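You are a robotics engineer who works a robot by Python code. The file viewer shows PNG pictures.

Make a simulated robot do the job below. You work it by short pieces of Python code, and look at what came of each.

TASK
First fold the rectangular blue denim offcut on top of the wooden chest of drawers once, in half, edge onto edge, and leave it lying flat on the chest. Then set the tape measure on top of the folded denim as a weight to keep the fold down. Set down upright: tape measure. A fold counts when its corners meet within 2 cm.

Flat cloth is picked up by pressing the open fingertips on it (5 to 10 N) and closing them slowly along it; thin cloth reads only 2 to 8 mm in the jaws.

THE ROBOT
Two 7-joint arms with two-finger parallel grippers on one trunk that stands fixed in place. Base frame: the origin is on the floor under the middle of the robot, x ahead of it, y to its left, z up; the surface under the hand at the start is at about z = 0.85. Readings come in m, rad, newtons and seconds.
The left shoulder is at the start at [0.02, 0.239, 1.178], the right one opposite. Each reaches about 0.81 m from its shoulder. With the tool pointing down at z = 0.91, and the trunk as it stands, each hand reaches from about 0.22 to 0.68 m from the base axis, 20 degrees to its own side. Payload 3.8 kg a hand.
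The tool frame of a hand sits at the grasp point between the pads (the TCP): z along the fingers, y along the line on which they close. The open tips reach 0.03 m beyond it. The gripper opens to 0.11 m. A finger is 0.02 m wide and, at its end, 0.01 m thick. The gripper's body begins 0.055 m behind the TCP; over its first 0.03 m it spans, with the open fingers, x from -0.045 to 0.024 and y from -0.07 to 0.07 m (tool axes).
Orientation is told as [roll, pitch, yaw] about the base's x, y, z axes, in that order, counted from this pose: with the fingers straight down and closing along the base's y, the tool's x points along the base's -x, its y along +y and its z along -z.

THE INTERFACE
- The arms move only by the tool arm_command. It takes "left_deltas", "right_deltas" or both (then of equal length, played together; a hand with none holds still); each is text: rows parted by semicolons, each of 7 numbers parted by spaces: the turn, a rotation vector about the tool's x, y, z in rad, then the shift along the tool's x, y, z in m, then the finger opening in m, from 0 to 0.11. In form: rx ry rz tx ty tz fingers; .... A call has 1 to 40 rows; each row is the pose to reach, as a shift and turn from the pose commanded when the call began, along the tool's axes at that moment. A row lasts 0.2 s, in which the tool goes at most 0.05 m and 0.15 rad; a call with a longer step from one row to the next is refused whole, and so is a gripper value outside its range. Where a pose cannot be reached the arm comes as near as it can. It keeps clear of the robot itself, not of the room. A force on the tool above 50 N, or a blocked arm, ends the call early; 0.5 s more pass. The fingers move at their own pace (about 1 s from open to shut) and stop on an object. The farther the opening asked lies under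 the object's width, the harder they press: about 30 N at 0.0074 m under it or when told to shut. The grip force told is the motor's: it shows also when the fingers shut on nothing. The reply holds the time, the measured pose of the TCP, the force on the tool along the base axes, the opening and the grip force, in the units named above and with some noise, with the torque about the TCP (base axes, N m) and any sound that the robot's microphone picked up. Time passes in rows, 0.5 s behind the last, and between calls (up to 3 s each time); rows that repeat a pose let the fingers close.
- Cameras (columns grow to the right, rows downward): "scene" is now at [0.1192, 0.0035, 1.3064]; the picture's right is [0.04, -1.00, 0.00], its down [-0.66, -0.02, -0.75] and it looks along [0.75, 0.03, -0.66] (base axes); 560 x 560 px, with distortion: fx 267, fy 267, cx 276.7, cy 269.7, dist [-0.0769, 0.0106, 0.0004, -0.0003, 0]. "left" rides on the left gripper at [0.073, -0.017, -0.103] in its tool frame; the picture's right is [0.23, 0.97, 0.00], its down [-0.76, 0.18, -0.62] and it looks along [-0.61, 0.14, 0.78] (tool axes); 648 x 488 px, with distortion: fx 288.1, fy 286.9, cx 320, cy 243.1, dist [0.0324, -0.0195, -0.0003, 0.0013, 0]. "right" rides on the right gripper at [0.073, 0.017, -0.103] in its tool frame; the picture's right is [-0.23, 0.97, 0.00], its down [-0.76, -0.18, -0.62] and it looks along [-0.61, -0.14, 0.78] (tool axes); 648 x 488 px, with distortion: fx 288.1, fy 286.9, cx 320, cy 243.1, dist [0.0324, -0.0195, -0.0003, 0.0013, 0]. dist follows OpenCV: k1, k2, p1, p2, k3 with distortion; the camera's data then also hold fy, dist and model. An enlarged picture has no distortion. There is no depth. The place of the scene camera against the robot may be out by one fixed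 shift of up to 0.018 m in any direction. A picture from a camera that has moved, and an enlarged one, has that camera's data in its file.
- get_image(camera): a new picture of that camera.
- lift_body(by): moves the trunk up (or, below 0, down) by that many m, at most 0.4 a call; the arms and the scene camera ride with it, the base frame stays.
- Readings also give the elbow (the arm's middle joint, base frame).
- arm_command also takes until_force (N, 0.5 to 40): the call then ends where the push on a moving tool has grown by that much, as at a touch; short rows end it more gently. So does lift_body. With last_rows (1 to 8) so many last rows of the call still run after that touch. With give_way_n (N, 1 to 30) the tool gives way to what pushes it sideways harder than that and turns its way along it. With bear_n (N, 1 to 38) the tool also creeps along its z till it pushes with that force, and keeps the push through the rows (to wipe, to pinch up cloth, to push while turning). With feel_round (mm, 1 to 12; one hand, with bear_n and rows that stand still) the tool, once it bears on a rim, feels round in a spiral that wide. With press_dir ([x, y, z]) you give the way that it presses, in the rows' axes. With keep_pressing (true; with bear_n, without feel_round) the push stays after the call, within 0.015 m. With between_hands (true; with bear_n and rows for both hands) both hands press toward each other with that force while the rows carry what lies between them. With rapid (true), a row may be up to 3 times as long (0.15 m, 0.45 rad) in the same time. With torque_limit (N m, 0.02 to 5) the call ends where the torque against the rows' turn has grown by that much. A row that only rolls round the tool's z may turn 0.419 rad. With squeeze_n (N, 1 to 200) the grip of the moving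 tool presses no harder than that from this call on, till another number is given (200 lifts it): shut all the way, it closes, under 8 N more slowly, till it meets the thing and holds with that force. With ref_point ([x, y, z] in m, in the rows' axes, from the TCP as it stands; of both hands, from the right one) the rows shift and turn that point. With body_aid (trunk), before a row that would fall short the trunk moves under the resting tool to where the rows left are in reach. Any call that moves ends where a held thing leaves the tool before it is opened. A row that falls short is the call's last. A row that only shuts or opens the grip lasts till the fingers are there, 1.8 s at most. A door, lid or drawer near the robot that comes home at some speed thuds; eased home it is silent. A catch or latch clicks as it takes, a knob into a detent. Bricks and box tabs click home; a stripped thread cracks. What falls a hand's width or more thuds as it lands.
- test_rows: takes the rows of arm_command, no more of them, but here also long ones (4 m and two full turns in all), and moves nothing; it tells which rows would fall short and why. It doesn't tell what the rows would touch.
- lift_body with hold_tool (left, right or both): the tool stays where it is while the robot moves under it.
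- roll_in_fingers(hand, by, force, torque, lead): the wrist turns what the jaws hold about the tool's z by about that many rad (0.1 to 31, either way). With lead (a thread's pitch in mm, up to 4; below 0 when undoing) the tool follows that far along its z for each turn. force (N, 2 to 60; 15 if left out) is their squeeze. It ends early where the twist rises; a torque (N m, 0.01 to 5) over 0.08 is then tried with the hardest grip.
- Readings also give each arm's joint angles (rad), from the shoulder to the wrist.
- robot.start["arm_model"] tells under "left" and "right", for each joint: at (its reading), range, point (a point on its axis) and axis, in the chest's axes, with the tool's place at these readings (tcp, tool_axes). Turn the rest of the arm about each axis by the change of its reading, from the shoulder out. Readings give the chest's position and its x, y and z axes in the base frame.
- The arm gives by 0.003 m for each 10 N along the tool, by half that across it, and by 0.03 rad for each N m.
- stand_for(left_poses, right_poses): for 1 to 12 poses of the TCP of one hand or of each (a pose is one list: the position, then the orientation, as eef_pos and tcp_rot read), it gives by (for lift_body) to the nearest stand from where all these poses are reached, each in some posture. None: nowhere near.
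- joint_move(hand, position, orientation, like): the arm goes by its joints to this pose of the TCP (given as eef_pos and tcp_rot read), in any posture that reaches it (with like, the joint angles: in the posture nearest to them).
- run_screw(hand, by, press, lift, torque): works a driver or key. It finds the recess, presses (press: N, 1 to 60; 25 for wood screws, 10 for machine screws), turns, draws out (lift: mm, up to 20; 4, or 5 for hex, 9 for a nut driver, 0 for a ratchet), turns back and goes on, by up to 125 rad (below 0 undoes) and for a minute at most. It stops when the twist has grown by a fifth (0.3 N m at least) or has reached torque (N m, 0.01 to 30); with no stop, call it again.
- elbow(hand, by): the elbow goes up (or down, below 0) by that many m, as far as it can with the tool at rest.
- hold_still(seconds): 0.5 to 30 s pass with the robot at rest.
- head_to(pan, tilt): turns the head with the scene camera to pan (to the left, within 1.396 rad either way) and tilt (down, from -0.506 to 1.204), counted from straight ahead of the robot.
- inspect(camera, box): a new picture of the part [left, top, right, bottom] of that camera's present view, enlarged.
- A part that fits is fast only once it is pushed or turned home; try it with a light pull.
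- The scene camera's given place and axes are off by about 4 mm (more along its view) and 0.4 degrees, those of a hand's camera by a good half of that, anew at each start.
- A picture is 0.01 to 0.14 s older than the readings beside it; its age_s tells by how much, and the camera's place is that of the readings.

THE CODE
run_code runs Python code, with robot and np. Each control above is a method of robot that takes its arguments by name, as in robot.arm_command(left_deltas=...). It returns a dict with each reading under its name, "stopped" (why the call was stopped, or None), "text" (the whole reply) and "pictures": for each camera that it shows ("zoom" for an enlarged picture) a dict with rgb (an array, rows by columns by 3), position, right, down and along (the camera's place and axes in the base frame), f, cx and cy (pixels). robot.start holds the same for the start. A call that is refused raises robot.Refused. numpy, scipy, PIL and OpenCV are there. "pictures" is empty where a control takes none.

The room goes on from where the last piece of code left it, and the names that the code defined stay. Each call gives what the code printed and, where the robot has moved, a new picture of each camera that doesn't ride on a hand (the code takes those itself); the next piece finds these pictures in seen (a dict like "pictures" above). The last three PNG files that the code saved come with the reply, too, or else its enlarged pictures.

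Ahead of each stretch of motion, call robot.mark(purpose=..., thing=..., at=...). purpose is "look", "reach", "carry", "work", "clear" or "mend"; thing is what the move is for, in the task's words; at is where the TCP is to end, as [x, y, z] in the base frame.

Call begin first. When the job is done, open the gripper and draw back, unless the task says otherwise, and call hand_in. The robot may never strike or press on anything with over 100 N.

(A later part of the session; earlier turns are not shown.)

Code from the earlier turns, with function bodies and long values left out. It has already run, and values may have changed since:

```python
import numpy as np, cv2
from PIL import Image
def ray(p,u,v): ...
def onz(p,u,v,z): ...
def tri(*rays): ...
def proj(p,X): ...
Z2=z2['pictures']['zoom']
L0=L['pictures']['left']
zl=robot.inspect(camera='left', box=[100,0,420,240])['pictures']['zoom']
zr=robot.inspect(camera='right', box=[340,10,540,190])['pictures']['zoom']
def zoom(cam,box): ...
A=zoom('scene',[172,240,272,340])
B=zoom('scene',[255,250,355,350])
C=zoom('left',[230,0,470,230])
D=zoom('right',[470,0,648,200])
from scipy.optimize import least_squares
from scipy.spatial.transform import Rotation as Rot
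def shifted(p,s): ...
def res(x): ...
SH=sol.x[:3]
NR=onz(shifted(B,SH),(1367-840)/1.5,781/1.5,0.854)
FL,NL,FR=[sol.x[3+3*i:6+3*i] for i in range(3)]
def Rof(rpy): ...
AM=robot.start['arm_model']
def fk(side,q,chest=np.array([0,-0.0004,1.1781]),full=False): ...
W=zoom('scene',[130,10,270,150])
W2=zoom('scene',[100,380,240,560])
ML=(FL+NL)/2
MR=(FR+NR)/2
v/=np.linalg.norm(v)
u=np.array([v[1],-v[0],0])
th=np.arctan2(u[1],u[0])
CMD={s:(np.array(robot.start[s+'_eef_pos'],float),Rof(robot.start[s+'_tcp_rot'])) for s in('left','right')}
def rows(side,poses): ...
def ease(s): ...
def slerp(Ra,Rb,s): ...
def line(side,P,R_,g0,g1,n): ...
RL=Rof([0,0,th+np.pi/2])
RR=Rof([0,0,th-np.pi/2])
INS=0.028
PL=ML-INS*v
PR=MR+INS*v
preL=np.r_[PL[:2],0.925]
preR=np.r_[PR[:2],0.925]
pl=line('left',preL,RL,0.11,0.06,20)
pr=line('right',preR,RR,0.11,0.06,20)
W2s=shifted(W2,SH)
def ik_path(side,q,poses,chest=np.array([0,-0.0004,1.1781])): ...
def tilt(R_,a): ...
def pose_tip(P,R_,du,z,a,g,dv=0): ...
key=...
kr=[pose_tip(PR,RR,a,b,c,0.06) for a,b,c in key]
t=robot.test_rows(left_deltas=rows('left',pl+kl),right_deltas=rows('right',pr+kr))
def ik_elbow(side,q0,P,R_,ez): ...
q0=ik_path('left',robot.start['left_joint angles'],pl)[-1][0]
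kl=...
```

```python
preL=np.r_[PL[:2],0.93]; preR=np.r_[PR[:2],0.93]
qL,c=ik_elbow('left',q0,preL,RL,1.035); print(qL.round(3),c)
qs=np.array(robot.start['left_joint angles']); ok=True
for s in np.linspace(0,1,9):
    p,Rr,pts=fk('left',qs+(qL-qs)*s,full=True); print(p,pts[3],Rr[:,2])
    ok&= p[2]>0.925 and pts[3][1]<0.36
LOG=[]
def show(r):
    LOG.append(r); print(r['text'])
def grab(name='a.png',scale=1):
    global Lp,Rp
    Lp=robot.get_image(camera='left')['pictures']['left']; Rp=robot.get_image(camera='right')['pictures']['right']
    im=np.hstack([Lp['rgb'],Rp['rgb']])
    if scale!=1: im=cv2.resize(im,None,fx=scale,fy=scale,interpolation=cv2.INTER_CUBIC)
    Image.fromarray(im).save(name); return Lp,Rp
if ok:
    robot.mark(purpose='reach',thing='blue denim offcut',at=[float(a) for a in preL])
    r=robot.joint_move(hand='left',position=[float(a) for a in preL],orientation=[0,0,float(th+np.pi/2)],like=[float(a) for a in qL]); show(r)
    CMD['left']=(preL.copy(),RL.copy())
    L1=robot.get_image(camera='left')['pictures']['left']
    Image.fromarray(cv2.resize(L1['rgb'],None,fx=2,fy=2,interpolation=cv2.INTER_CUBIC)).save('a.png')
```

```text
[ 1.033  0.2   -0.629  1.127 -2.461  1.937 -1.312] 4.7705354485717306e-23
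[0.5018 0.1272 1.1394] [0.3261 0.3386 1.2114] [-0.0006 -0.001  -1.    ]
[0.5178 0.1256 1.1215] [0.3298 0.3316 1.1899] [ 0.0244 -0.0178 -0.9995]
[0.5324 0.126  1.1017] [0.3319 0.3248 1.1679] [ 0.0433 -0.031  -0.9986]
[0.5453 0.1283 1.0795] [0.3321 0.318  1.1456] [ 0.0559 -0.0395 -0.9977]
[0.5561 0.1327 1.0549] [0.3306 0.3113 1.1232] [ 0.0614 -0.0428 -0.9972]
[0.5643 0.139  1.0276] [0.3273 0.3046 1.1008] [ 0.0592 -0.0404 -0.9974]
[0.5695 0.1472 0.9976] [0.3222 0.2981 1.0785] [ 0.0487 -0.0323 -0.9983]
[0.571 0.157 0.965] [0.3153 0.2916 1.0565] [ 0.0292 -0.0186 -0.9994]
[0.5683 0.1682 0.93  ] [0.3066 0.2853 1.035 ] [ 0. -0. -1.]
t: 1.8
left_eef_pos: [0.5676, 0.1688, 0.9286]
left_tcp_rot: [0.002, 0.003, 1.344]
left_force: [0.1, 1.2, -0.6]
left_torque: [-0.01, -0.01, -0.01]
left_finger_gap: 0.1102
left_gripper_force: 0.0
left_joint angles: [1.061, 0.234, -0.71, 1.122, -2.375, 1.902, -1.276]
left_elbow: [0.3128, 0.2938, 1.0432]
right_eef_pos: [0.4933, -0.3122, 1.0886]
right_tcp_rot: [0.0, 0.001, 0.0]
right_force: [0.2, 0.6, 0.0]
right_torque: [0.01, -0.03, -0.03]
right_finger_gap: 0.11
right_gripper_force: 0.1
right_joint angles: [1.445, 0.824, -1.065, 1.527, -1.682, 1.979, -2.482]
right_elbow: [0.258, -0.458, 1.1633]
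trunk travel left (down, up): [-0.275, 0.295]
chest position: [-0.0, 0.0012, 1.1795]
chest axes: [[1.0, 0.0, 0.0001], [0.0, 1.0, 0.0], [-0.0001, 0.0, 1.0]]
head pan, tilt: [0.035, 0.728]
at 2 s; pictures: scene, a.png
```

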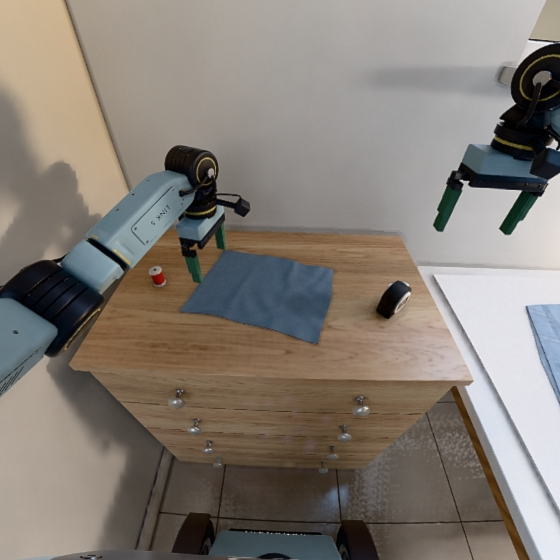

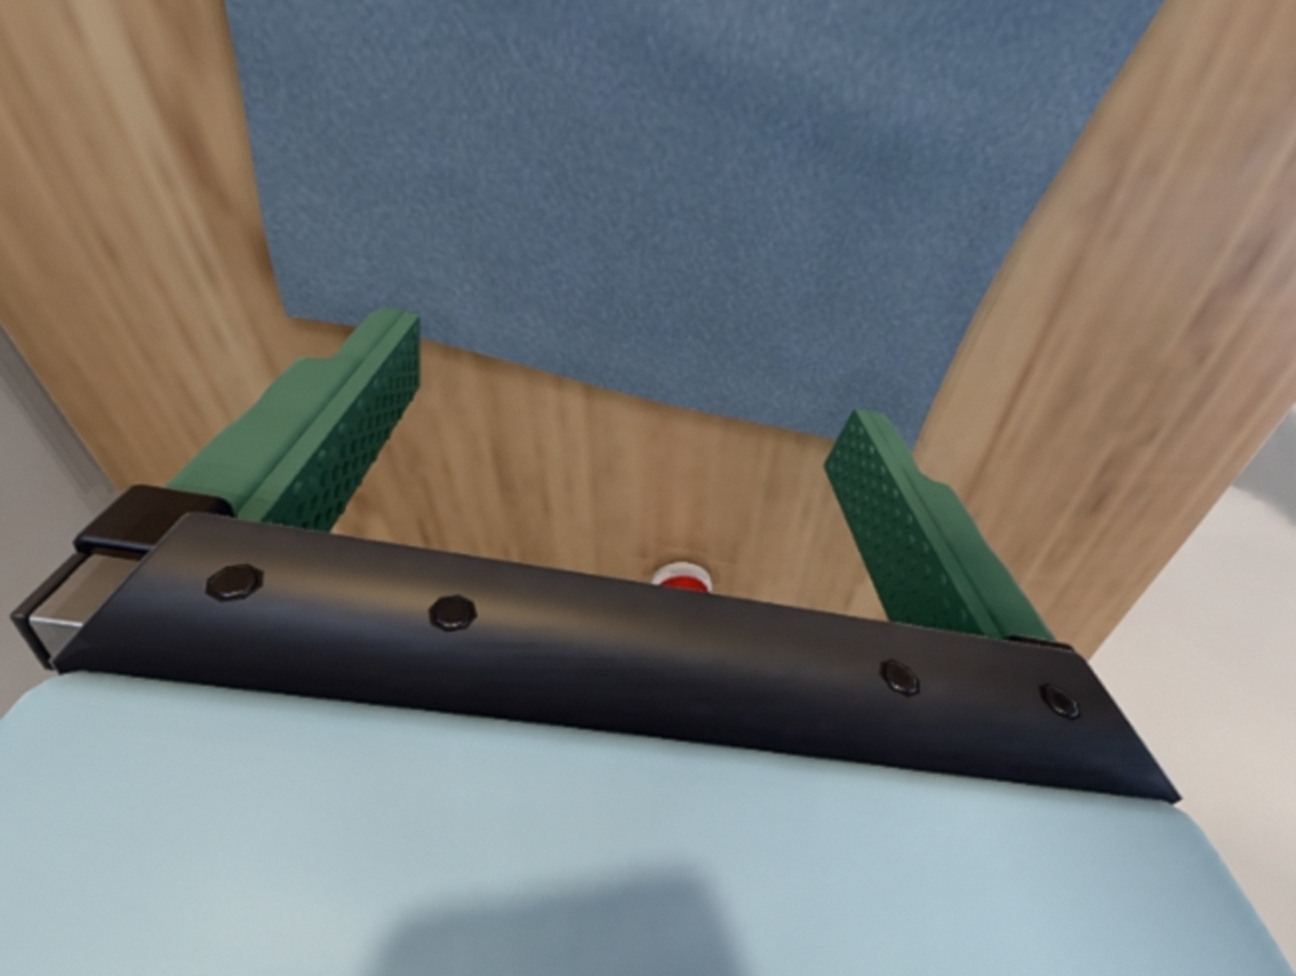

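```python
W=zoom('scene',[170,170,270,290]); Image.fromarray(W['rgb']).save('a.png')
print('FL',onz(L1,143,158.5,0.854),tri(ray(L1,143,158.5),ray(C,258,463)))
print('NL?',onz(L1,455,231,0.854), proj(L1,NL))
print('cam',L1['position'],proj(shifted(W,SH),L1['position']))
for ex in(0.085,0.095,0.105): print(ex,proj(shifted(W,SH),np.array(r['left_eef_pos'])-ex*v+0.017*u+[0,0,0.115]))
```

```text
FL [0.6816 0.1682 0.854 ] (array([0.6819, 0.1683, 0.8541]), [0.00029103410751406863, 0.00029103410751425734])
NL? [0.4643 0.2258 0.854 ] [452.9869 228.6811]
cam [0.5688 0.0946 1.034 ] [365.4246 203.4447]
0.085 [391.7367 187.8787]
0.095 [414.5272 190.9729]
0.105 [437.4933 194.091 ]
at 2 s; pictures: a.png
```

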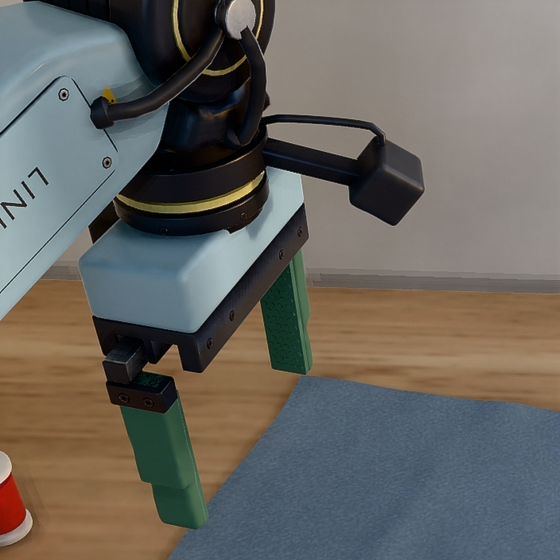

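```python
FL=np.array([0.6819,0.1683,0.854]); NL=np.array([0.4660,0.2242,0.854])
ML=(FL+NL)/2; PL=ML-INS*v
preL=np.r_[PL[:2],0.912]; preR=np.r_[PR[:2],0.912]
n=20
pl=line('left',preL,RL,0.11,0.06,n)
P0,Ra=CMD['right']; pr=[]
for i in range(1,n+1):
    s=i/n; sh=ease(min(1,s/0.92)); sv=ease(s**1.25)
    pr.append((np.r_[P0[:2]+(preR[:2]-P0[:2])*sh,P0[2]+(preR[2]-P0[2])*sv],slerp(Ra,RR,ease(s)),0.11-0.05*ease(s)))
def play(pl=None,pr=None,test=True,**kw):
    a={}
    if pl: a['left_deltas']=rows('left',pl)
    if pr: a['right_deltas']=rows('right',pr)
    if test:
        t=robot.test_rows(**a)
        if 'every row is in reach' not in t['text']: print('NOT MOVED',t['text']); return None
    r=robot.arm_command(**a,**kw); show(r)
    for s,p in(('left',pl),('right',pr)):
        if p:
            if r['stopped'] or 'bear_n' in kw: CMD[s]=(np.array(r[s+'_eef_pos'],float),p[-1][1].copy())
            else: CMD[s]=(np.array(p[-1][0],float),p[-1][1].copy())
    return r
robot.mark(purpose='reach',thing='blue denim offcut',at=[float(a) for a in preR])
r=play(pl,pr)
L2,R2=grab()
Image.fromarray(cv2.resize(R2['rgb'],None,fx=2,fy=2,interpolation=cv2.INTER_CUBIC)).save('a.png')
Image.fromarray(cv2.resize(L2['rgb'],None,fx=2,fy=2,interpolation=cv2.INTER_CUBIC)).save('b.png')
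print(proj(R2,FR)*2,proj(R2,NR)*2,proj(L2,FL)*2,proj(L2,NL)*2)
```

```text
t: 6.1
left_eef_pos: [0.5682, 0.1686, 0.9128]
left_tcp_rot: [0.001, -0.002, 1.344]
left_force: [0.4, -0.2, 0.3]
left_torque: [0.02, 0.03, 0.01]
left_finger_gap: 0.0609
left_gripper_force: 0.0
left_joint angles: [1.1, 0.293, -0.876, 1.115, -2.234, 1.803, -1.218]
left_elbow: [0.3121, 0.309, 1.0551]
right_eef_pos: [0.5142, -0.0666, 0.9113]
right_tcp_rot: [0.0, -0.001, -1.798]
right_force: [-0.6, -0.3, -0.4]
right_torque: [0.01, -0.03, 0.01]
right_finger_gap: 0.061
right_gripper_force: 0.0
right_joint angles: [1.339, 0.284, -1.445, 1.302, -1.801, 1.571, -0.339]
right_elbow: [0.3308, -0.3004, 1.1086]
left joints allow a turn about the tool's z of: [1.92, -4.538]
right joints allow a turn about the tool's z of: [3.665, -2.618]
trunk travel left (down, up): [-0.275, 0.295]
chest position: [-0.0005, -0.0007, 1.179]
chest axes: [[1.0, 0.0, 0.0], [0.0, 1.0, 0.0], [0.0, 0.0, 1.0]]
head pan, tilt: [0.035, 0.728]
[1024.641   353.7284] [344.7656 481.4695] [259.3366 339.6954] [927.3219 486.3158]
at 6 s; pictures: scene, a.png, b.png
```

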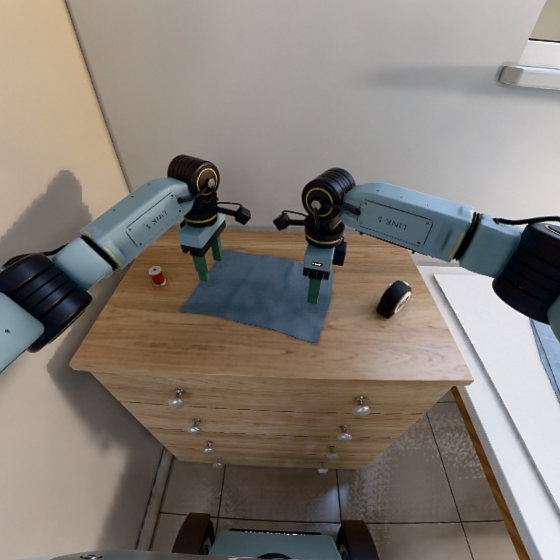

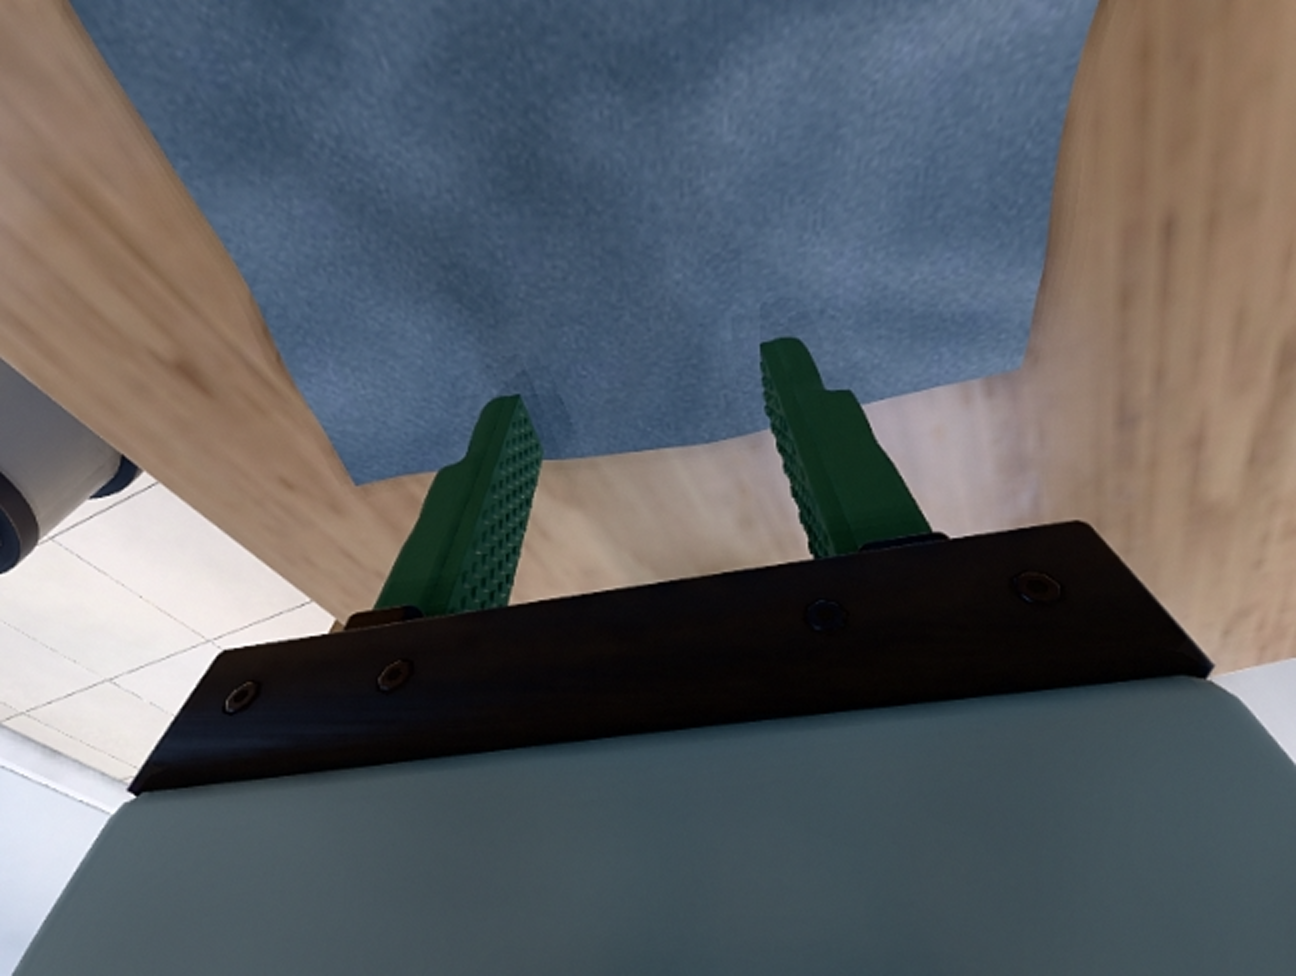

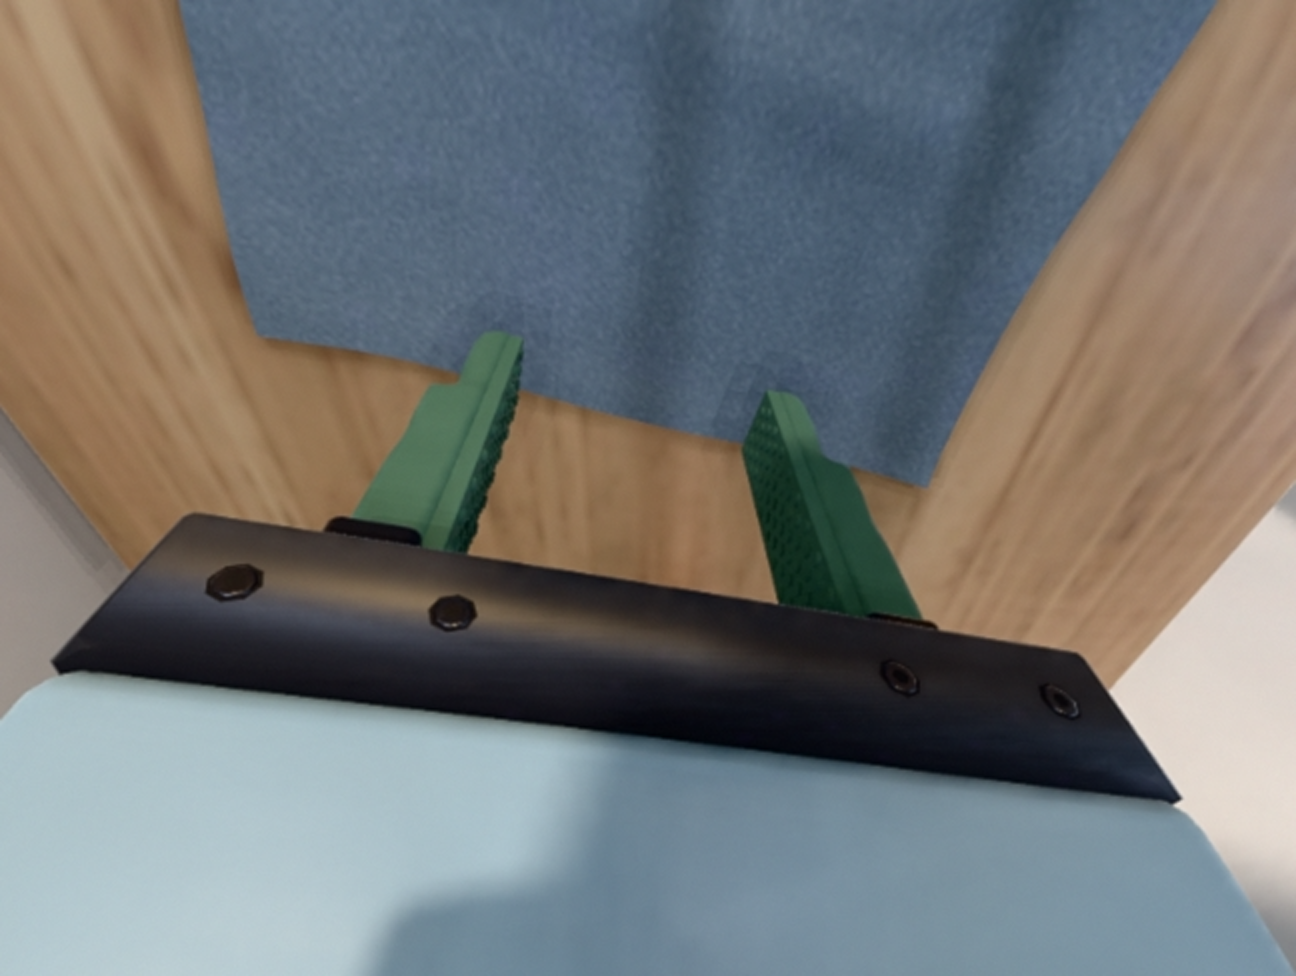

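```python
Bs=shifted(B,SH); As=shifted(A,SH)
FR2,e1=tri(ray(R2,1021/2,369/2),ray(D,908-648,415),ray(zl,38,281)); NR2,e2=tri(ray(R2,356/2,485/2),ray(Bs,(1367-840)/1.5,781/1.5))
FL2,e3=tri(ray(L2,258/2,337/2),ray(C,258,463)); NL2,e4=tri(ray(L2,929/2,488/2),ray(C,441,166),ray(As,40,592/1.5))
print(FR2,e1,NR2,e2,FL2,e3,NL2,e4,sep='\n')
for z in(0.853,0.857):
    a=onz(R2,1021/2,369/2,z);b=onz(R2,356/2,485/2,z);c=onz(L2,129,168.5,z);d=onz(L2,464.5,244,z)
    print(z,'R',((a+b)/2-PR)@u,((a+b)/2-PR)@v,np.linalg.norm(a-b),'L',((c+d)/2-PL)@u,((c+d)/2-PL)@v,np.linalg.norm(c-d))
print('tri R',((FR2+NR2)/2-PR)@u,'L',((FL2+NL2)/2-PL)@u)
# fingertip inner corners as a check of the camera's side offset
for nm,p,s,pts in(('L',L2,'left',[(522,339),(768,392)]),('R',R2,'right',[(520,395),(761,343)])):
    P=np.array(r[s+'_eef_pos']); q=[onz(p,a/2,b/2,P[2]-0.03)-P for a,b in pts]; print(nm,[(round(x@u,4),round(x@v,4)) for x in q])
print('right edge',[((onz(R2,a/2,b/2,0.857)-PR)@u,(onz(R2,a/2,b/2,0.857)-PR)@v) for a,b in[(545,460),(690,446),(770,429)]])
```

```text
[ 0.6165 -0.1214  0.8548]
[0.00242166344438828, 0.0004249954802614295, 0.002647902027280767]
[ 0.3996 -0.0676  0.8528]
[0.0016034281214330852, 0.0016034281214330768]
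[0.684  0.1688 0.8511]
[8.097580803102386e-05, 8.097580803108985e-05]
[0.4663 0.2231 0.8555]
[0.00048249523851460704, 0.0005902295181480835, 0.000348724404708039]
0.853 R 0.0006529610348512125 -0.03169585808186695 0.2234815826380824 L -0.00048291782263482443 0.028497664496969603 0.22561827860943695
0.857 R 0.0010658283093357734 -0.029100436122834774 0.2179804975269911 L -2.8053650261838835e-05 0.026021721748404357 0.2200850283676359
tri R 0.00022477858737300396 L 0.0012570249612316516
L [(np.float64(0.032), np.float64(-0.0069)), (np.float64(-0.0321), np.float64(-0.0066))]
R [(np.float64(-0.0307), np.float64(0.0072)), (np.float64(0.0327), np.float64(0.0073))]
right edge [(np.float64(-0.040165101926581806), np.float64(-0.031046902025467803)), (np.float64(0.0087673507074889), np.float64(-0.036688425431674505)), (np.float64(0.03525890154175415), np.float64(-0.036070995144187094))]
at 6 s; pictures: none, as the robot has not moved
```

```python
PL=PL+0.0004*u; PR=PR+0.0004*u-0.002*v
tl=np.r_[PL[:2],0.886]; tr=np.r_[PR[:2],0.886]
robot.mark(purpose='reach',thing='blue denim offcut',at=[float(a) for a in tl])
def lin(side,P,R_,g0,g1,n):
    P0,Ra=CMD[side]
    return [(P0+(np.array(P)-P0)*i/n,slerp(Ra,R_,i/n),g0+(g1-g0)*i/n) for i in range(1,n+1)]
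r=play(lin('left',tl,RL,0.06,0.06,6),lin('right',tr,RR,0.06,0.06,6),until_force=4)
if r is not None:
    robot.mark(purpose='work',thing='blue denim offcut',at=[float(PL[0]),float(PL[1]),0.882])
    gs=[0.06]*8+list(np.linspace(0.055,0,12))+[0,0]
    r=play([(CMD['left'][0],RL,g) for g in gs],[(CMD['right'][0],RR,g) for g in gs],test=False,bear_n=7)
    L3,R3=grab('a.png')
    W=zoom('scene',[165,210,355,375]); Image.fromarray(W['rgb']).save('b.png')
```

```text
t: 7.8
left_eef_pos: [0.5681, 0.1691, 0.8871]
left_tcp_rot: [0.001, -0.002, 1.344]
left_force: [0.5, 0.3, -0.2]
left_torque: [0.02, 0.02, 0.0]
left_finger_gap: 0.0609
left_gripper_force: 0.0
left_joint angles: [1.07, 0.288, -0.897, 1.082, -2.244, 1.747, -1.232]
left_elbow: [0.3055, 0.3073, 1.0445]
right_eef_pos: [0.5136, -0.0683, 0.886]
right_tcp_rot: [0.0, -0.001, -1.797]
right_force: [0.4, -0.6, 1.3]
right_torque: [-0.01, 0.01, 0.01]
right_finger_gap: 0.061
right_gripper_force: 0.0
right_joint angles: [1.302, 0.283, -1.464, 1.279, -1.827, 1.527, -0.356]
right_elbow: [0.3252, -0.3011, 1.1008]
left joints allow a turn about the tool's z of: [1.745, -4.538]
right joints allow a turn about the tool's z of: [3.665, -2.618]
trunk travel left (down, up): [-0.275, 0.295]
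chest position: [-0.0007, -0.0007, 1.179]
chest axes: [[1.0, 0.0, 0.0001], [0.0, 1.0, 0.0], [-0.0001, 0.0, 1.0]]
head pan, tilt: [0.035, 0.728]
t: 17.3
left_eef_pos: [0.5676, 0.1692, 0.882]
left_tcp_rot: [-0.007, 0.003, 1.341]
left_force: [-0.6, 0.0, 7.5]
left_mean force: [0.07, -0.25, 6.72]
left_torque: [0.04, 0.04, 0.01]
left_finger_gap: 0.0067
left_gripper_force: 12.0
left_joint angles: [1.061, 0.29, -0.901, 1.08, -2.243, 1.726, -1.236]
left_elbow: [0.3054, 0.3081, 1.0426]
right_eef_pos: [0.5134, -0.0678, 0.8812]
right_tcp_rot: [0.004, 0.004, -1.795]
right_force: [0.4, -0.3, 7.3]
right_mean force: [-0.11, -0.25, 6.66]
right_torque: [-0.04, 0.04, 0.01]
right_finger_gap: 0.0071
right_gripper_force: 14.7
right_joint angles: [1.293, 0.283, -1.468, 1.278, -1.833, 1.513, -0.36]
right_elbow: [0.3264, -0.2967, 1.0916]
left joints allow a turn about the tool's z of: [1.745, -4.538]
right joints allow a turn about the tool's z of: [3.84, -2.618]
trunk travel left (down, up): [-0.275, 0.295]
chest position: [-0.0015, -0.001, 1.1772]
chest axes: [[1.0, 0.0, 0.0009], [0.0, 1.0, 0.0002], [-0.0009, -0.0002, 1.0]]
head pan, tilt: [0.035, 0.728]
at 17 s; pictures: scene, a.png, b.png
```

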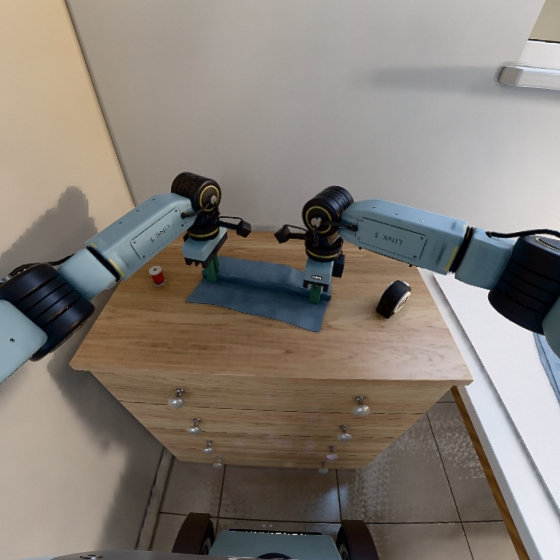

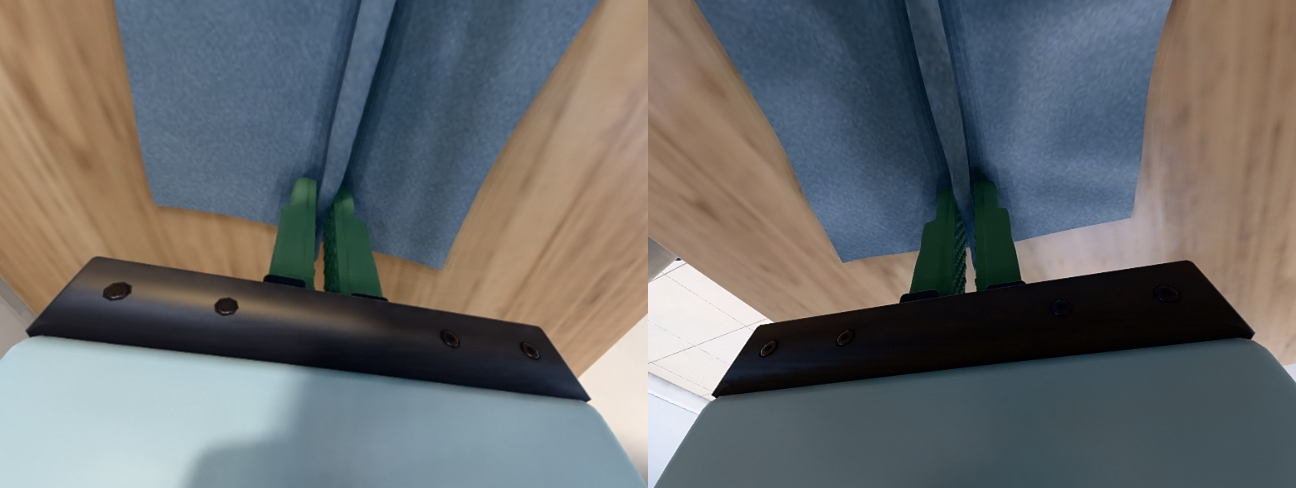

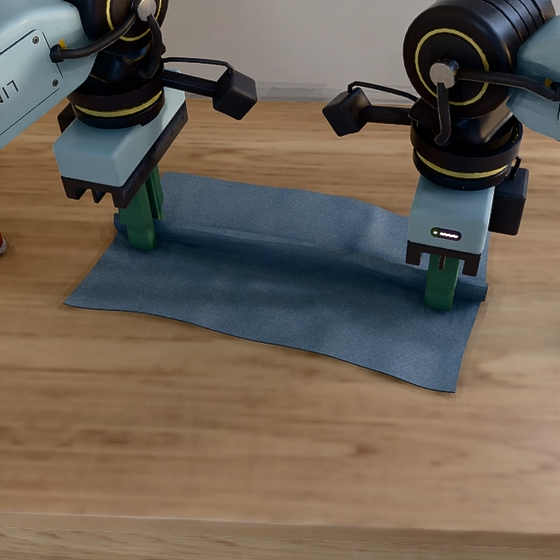

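```python
GL=np.array(r['left_eef_pos']); GR=np.array(r['right_eef_pos'])
for z in(0.852,0.856):
    print(z,'L',[(round((onz(L3,a,b,z)-GL)@u,4),round((onz(L3,a,b,z)-GL)@v,4)) for a,b in[(156,206),(443,269)]],
      'R',[(round((onz(R3,a-648,b,z)-GR)@u,4),round((onz(R3,a-648,b,z)-GR)@v,4)) for a,b in[(1131,218),(842,262)]])
a=zoom('left',[240,110,420,290]); b=zoom('right',[220,110,400,290])
Image.fromarray(np.hstack([a['rgb'],b['rgb']])).save('a.png')
Ws=shifted(W,SH)
print('NL',tri(ray(L3,443,269),ray(Ws,63,303)),'NR',tri(ray(R3,842-648,262),ray(Ws,455,393)))
```

```text
0.852 L [(np.float64(0.0852), np.float64(0.0254)), (np.float64(-0.0851), np.float64(0.0322))] R [(np.float64(0.0843), np.float64(-0.0337)), (np.float64(-0.085), np.float64(-0.0273))]
0.856 L [(np.float64(0.0832), np.float64(0.0224)), (np.float64(-0.082), np.float64(0.0291))] R [(np.float64(0.0823), np.float64(-0.0305)), (np.float64(-0.0819), np.float64(-0.0243))]
NL (array([0.4936, 0.2175, 0.855 ]), [0.0004496226475947211, 0.0004496226475947783]) NR (array([ 0.4253, -0.0732,  0.8528]), [0.0015328995753900775, 0.0015328995753900317])
at 17 s; pictures: a.png
```

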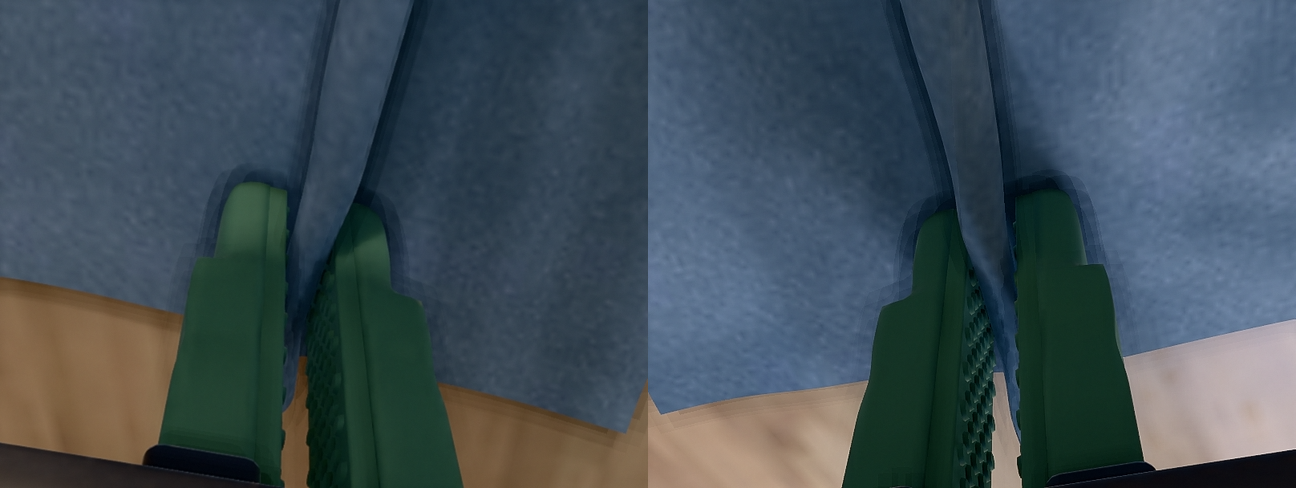

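```python
Z0=0.8515; DV=-0.075
def bez(P,s):
    P=np.array(P,float); return (1-s)**3*P[0]+3*(1-s)**2*s*P[1]+3*(1-s)*s*s*P[2]+s**3*P[3]
def both(seq,g=0):
    return ([pose_tip(GL,RL,du,Z0+h,a,g,dv) for du,h,a,dv in seq],[pose_tip(GR,RR,du,Z0+h,a,g,dv) for du,h,a,dv in seq])
n=18; up=[]
for i in range(1,n+1):
    du,h=bez([(0,0),(0,0.065),(0.025,0.105),(0.11,0.10)],ease(i/n)); k=du/0.11
    up.append((du,h,0.45*k,DV*k))
n=16; dn=[]
for i in range(1,n+1):
    s=ease(i/n); du,h=bez([(0.11,0.10),(0.10,0.075),(0.045,0.045),(0.0,0.012)],s)
    dn.append((du,h,0.45-0.1*s,DV))
a,b=both(up+dn); print(robot.test_rows(left_deltas=rows('left',a),right_deltas=rows('right',b))['text'])
def elbow_ymax(P,R_,side='left'):
    w=P-0.19*R_[:,2]; sh=np.array([0.02,0.2384,1.178]); d=np.linalg.norm(w-sh); e=(w-sh)/d
    l1,l2=0.3238,0.2990; a_=(d*d+l1*l1-l2*l2)/(2*d); r_=np.sqrt(max(0,l1*l1-a_*a_))
    return (sh+a_*e)[1]+r_*np.sqrt(1-e[1]**2)
print([round(elbow_ymax(p[0],p[1]),3) for p in a])
a,b=both(up)
robot.mark(purpose='work',thing='blue denim offcut',at=[float(x) for x in a[-1][0]])
r=play(a,b)
L4,R4=grab('a.png')
W=zoom('scene',[190,170,390,330]); Image.fromarray(W['rgb']).save('b.png')
```

```text
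every row is in reach
[np.float64(0.335), np.float64(0.336), np.float64(0.337), np.float64(0.338), np.float64(0.339), np.float64(0.339), np.float64(0.339), np.float64(0.337), np.float64(0.334), np.float64(0.331), np.float64(0.326), np.float64(0.32), np.float64(0.313), np.float64(0.307), np.float64(0.3), np.float64(0.295), np.float64(0.291), np.float64(0.289), np.float64(0.289), np.float64(0.29), np.float64(0.291), np.float64(0.294), np.float64(0.298), np.float64(0.304), np.float64(0.311), np.float64(0.319), np.float64(0.327), np.float64(0.335), np.float64(0.342), np.float64(0.348), np.float64(0.353), np.float64(0.356), np.float64(0.359), np.float64(0.359)]
t: 21.4
left_eef_pos: [0.6452, 0.0728, 0.9736]
left_tcp_rot: [-0.453, -0.004, 1.344]
left_force: [0.0, -1.1, -0.9]
left_torque: [-0.04, -0.02, -0.05]
left_finger_gap: 0.0067
left_gripper_force: 11.6
left_joint angles: [1.201, 0.138, -0.918, 1.059, -2.412, 1.456, -1.115]
left_elbow: [0.326, 0.2595, 1.0799]
right_eef_pos: [0.5922, -0.1635, 0.9756]
right_tcp_rot: [0.447, 0.005, -1.796]
right_force: [0.7, 0.6, -0.5]
right_torque: [0.01, 0.01, -0.02]
right_finger_gap: 0.007
right_gripper_force: 14.0
right_joint angles: [1.452, 0.508, -1.482, 1.463, -2.093, 1.417, -0.368]
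right_elbow: [0.3149, -0.371, 1.1433]
left joints allow a turn about the tool's z of: [2.094, -4.363]
right joints allow a turn about the tool's z of: [3.84, -2.793]
trunk travel left (down, up): [-0.275, 0.295]
chest position: [-0.0008, 0.0002, 1.177]
chest axes: [[1.0, 0.0, 0.0001], [0.0, 1.0, 0.0], [-0.0001, 0.0, 1.0]]
head pan, tilt: [0.035, 0.728]
at 22 s; pictures: scene, a.png, b.png
```

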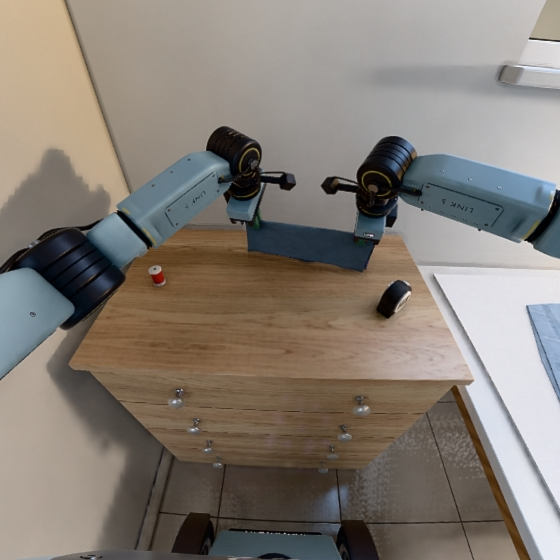

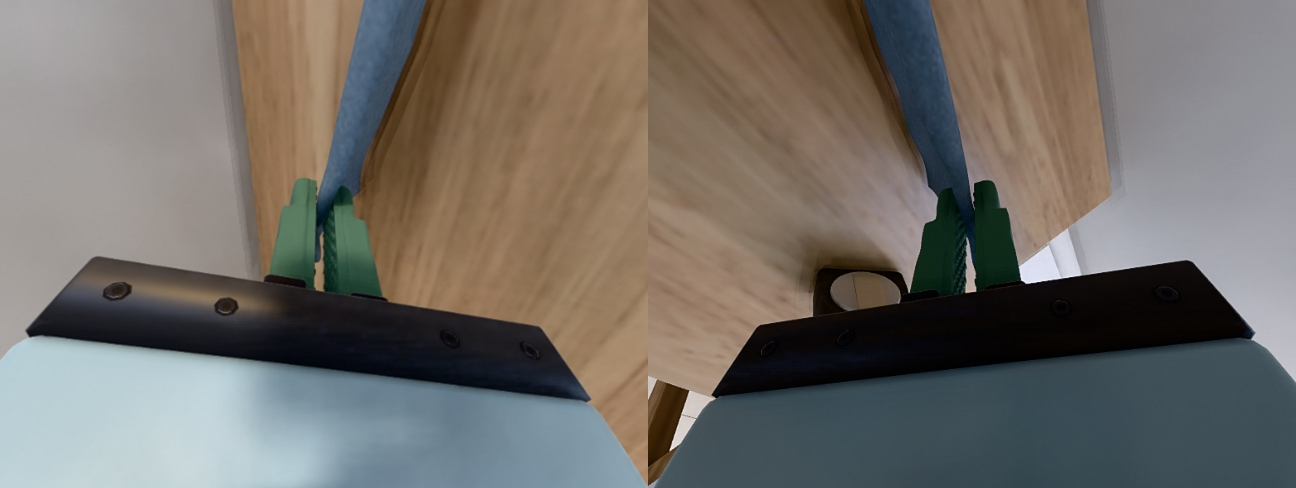

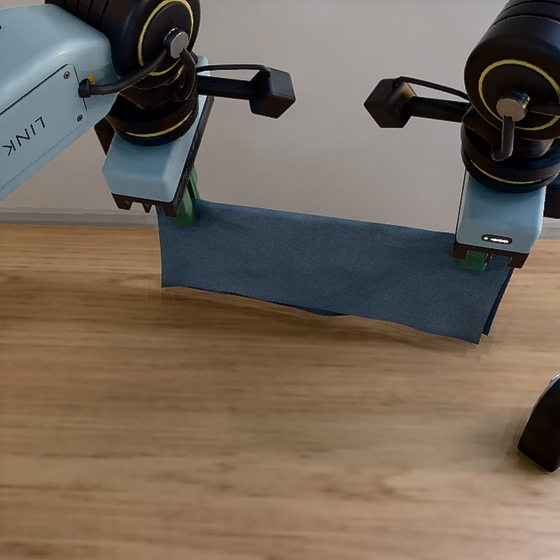

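```python
a=zoom('left',[270,60,450,240]); b=zoom('right',[190,60,370,240])
Image.fromarray(np.hstack([a['rgb'],b['rgb']])).save('a.png')
W1=zoom('scene',[238,205,318,285]); W2=zoom('scene',[305,210,385,290])
g=lambda im:(255*(im/255.)**0.6).astype(np.uint8)
Image.fromarray(g(np.hstack([W1['rgb'],W2['rgb']]))).save('b.png')
Ws=shifted(W,SH)
tipL=CMD['left'][0]+0.03*CMD['left'][1][:,2]; tipR=CMD['right'][0]+0.03*CMD['right'][1][:,2]
X,e=tri(ray(Ws,162,288),ray(L4,362,190)); print('NL',X,e,(X-tipL)@u,(X-tipL)@v,(X-tipL)[2])
X,e=tri(ray(Ws,479,344),ray(R4,929-648,187)); print('NR',X,e,(X-tipR)@u,(X-tipR)@v,(X-tipR)[2])
```

```text
NL [0.6618 0.0981 0.8617] [6.483520414420561e-05, 6.483520414441915e-05] -0.0022946419280200215 0.026888075835133873 -0.08978605774679427
NR [ 0.5972 -0.1916  0.8583] [0.002043590418729253, 0.0020435904187292744] -0.0005004932211659695 -0.026862631359266448 -0.0931572178974931
at 23 s; pictures: a.png, b.png
```

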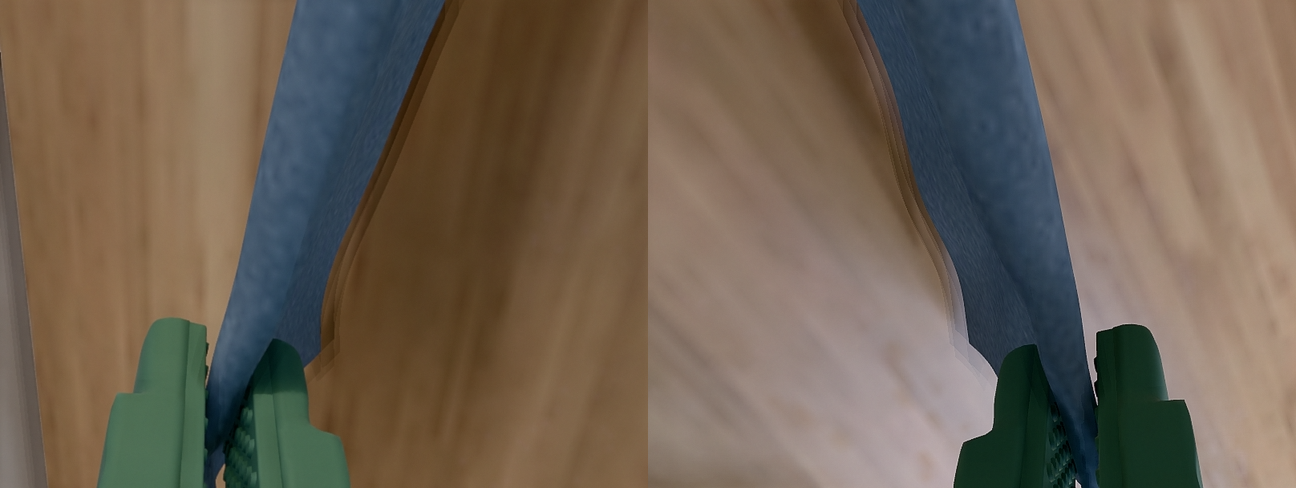

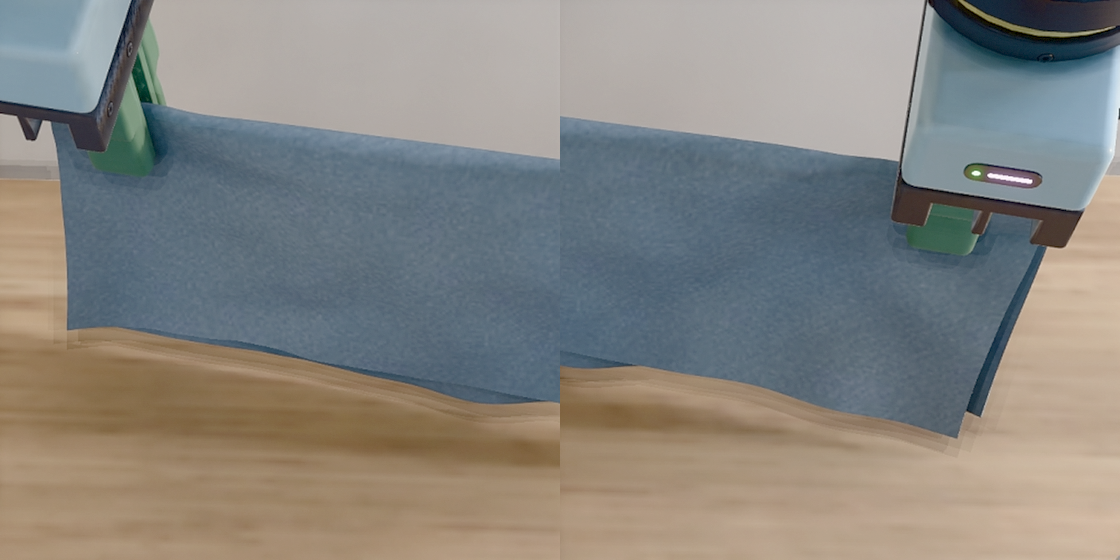

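```python
n=20; dn=[]
ss=np.linspace(0,1,400); pts=np.array([bez([(0.11,0.10),(0.022,0.09),(0.03,0.06),(-0.012,0.012)],s) for s in ss])
arc=np.r_[0,np.cumsum(np.linalg.norm(np.diff(pts,axis=0),axis=1))]; arc/=arc[-1]
for i in range(1,n+1):
    s=ease(i/n); dn.append((np.interp(s,arc,pts[:,0]),np.interp(s,arc,pts[:,1]),0.45-0.12*s,DV))
a,b=both(dn); print([round(float(elbow_ymax(p[0],p[1])),3) for p in a])
robot.mark(purpose='work',thing='blue denim offcut',at=[float(x) for x in a[-1][0]])
r=play(a,b)
L5,R5=grab('a.png')
W=zoom('scene',[200,200,400,350]); Image.fromarray(W['rgb']).save('b.png')
```

```text
[0.29, 0.293, 0.298, 0.304, 0.311, 0.318, 0.325, 0.332, 0.339, 0.345, 0.349, 0.352, 0.355, 0.357, 0.359, 0.361, 0.363, 0.364, 0.365, 0.365]
t: 27.0
left_eef_pos: [0.53, 0.1007, 0.8871]
left_tcp_rot: [-0.327, 0.0, 1.345]
left_force: [0.0, -0.7, 0.7]
left_torque: [0.03, -0.01, -0.06]
left_finger_gap: 0.0067
left_gripper_force: 11.1
left_joint angles: [0.908, 0.363, -0.956, 1.571, -2.421, 1.593, -0.909]
left_elbow: [0.2738, 0.3305, 1.0012]
right_eef_pos: [0.4757, -0.1379, 0.8888]
right_tcp_rot: [0.334, 0.004, -1.796]
right_force: [-0.5, 1.6, -0.3]
right_torque: [-0.01, -0.02, -0.01]
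right_finger_gap: 0.0069
right_gripper_force: 14.2
right_joint angles: [1.283, 0.593, -1.553, 1.826, -2.173, 1.459, -0.072]
right_elbow: [0.291, -0.3964, 1.1008]
left joints allow a turn about the tool's z of: [2.269, -4.189]
right joints allow a turn about the tool's z of: [3.665, -3.142]
trunk travel left (down, up): [-0.275, 0.295]
chest position: [-0.0, 0.0002, 1.1793]
chest axes: [[1.0, 0.0, 0.0], [0.0, 1.0, 0.0], [0.0, 0.0, 1.0]]
head pan, tilt: [0.035, 0.728]
at 27 s; pictures: scene, a.png, b.png
```

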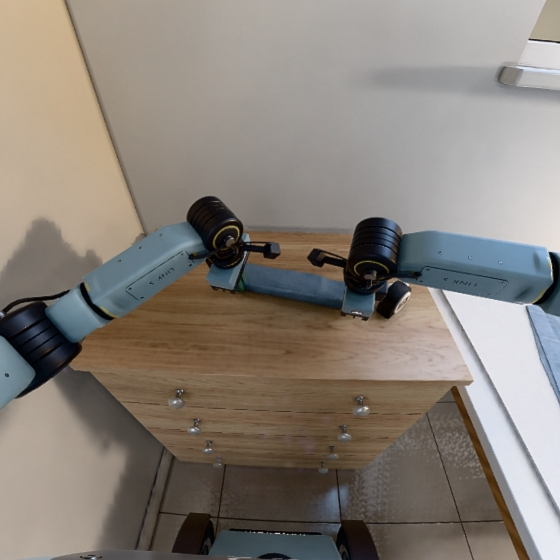

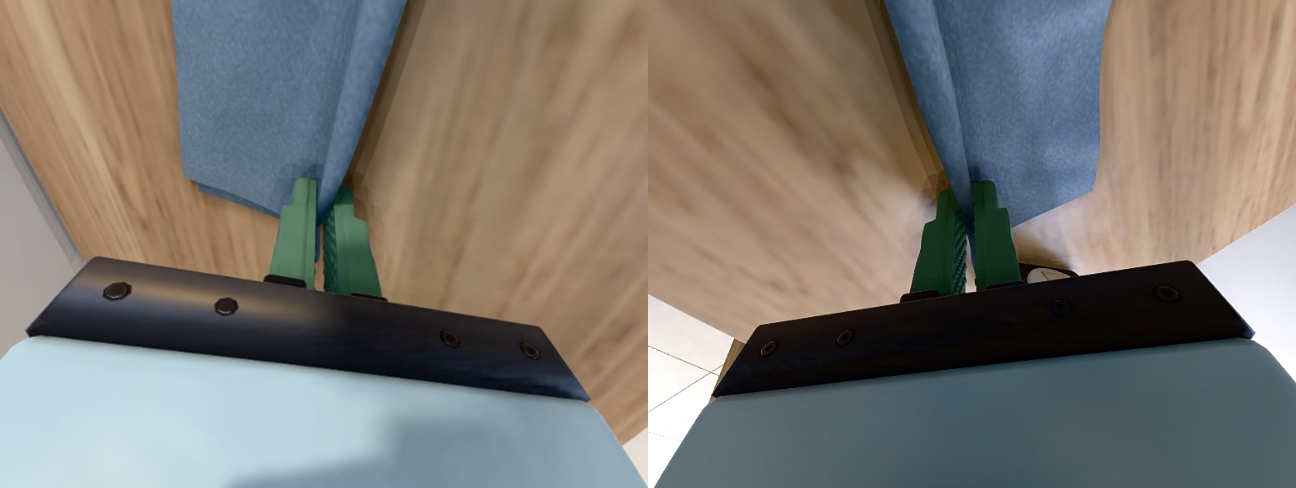

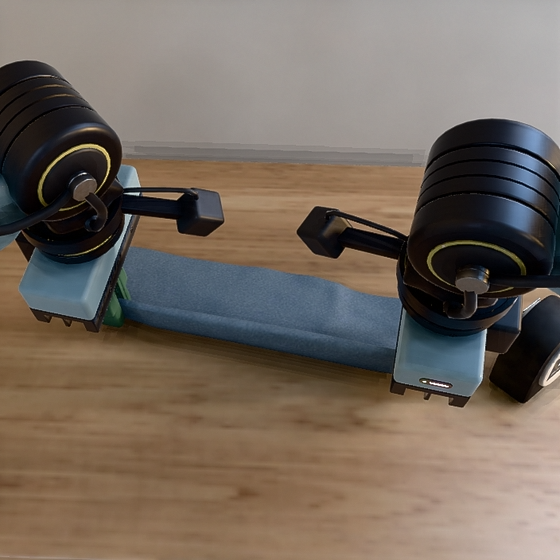

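```python
a=zoom('left',[150,120,310,240]); b=zoom('right',[330,130,490,250])
Image.fromarray(g(np.hstack([a['rgb'],b['rgb']]))).save('a.png')
print('left top/bottom',onz(L5,187,179,0.857),onz(L5,198,192,0.854),'right top',onz(R5,1094-648,191,0.857))
Z2s=shifted(Z2,SH)
Image.fromarray(np.hstack([cv2.resize(g(Z2['rgb']),(840,840),interpolation=cv2.INTER_CUBIC),cv2.resize(g(zr['rgb'][30:400,50:420]),(840,840),interpolation=cv2.INTER_CUBIC)])).save('b.png')
c=zoom('right',[140,235,290,335]); Image.fromarray(g(c['rgb'])).save('c.png')
print(tri(ray(Z2s,127,360),ray(zr,335,178)),tri(ray(Z2s,220,422),ray(zr,252,95)))
print(onz(Z2s,127,360,0.851),onz(Z2s,220,422,0.851),onz(zr,335,178,0.851),onz(zr,252,95,0.851),onz(zr,121,266,0.851))
print('R4',onz(R4,819-648,269,0.851),onz(R4,900-648,272,0.851))
```

```text
left top/bottom [0.6246 0.1027 0.857 ] [0.6216 0.112  0.854 ] right top [ 0.5568 -0.186   0.857 ]
(array([ 0.4896, -0.1918,  0.8556]), [0.009350444498907809, 0.00935044449890793]) (array([ 0.4628, -0.2155,  0.8534]), [0.0019164628373166048, 0.0019164628373167364])
[ 0.4838 -0.1977  0.851 ] [ 0.4629 -0.2177  0.851 ] [ 0.4984 -0.1838  0.851 ] [ 0.4645 -0.2136  0.851 ] [ 0.5109 -0.2672  0.851 ]
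R4 [ 0.4844 -0.2013  0.851 ] [ 0.5302 -0.2524  0.851 ]
at 27 s; pictures: a.png, b.png, c.png
```

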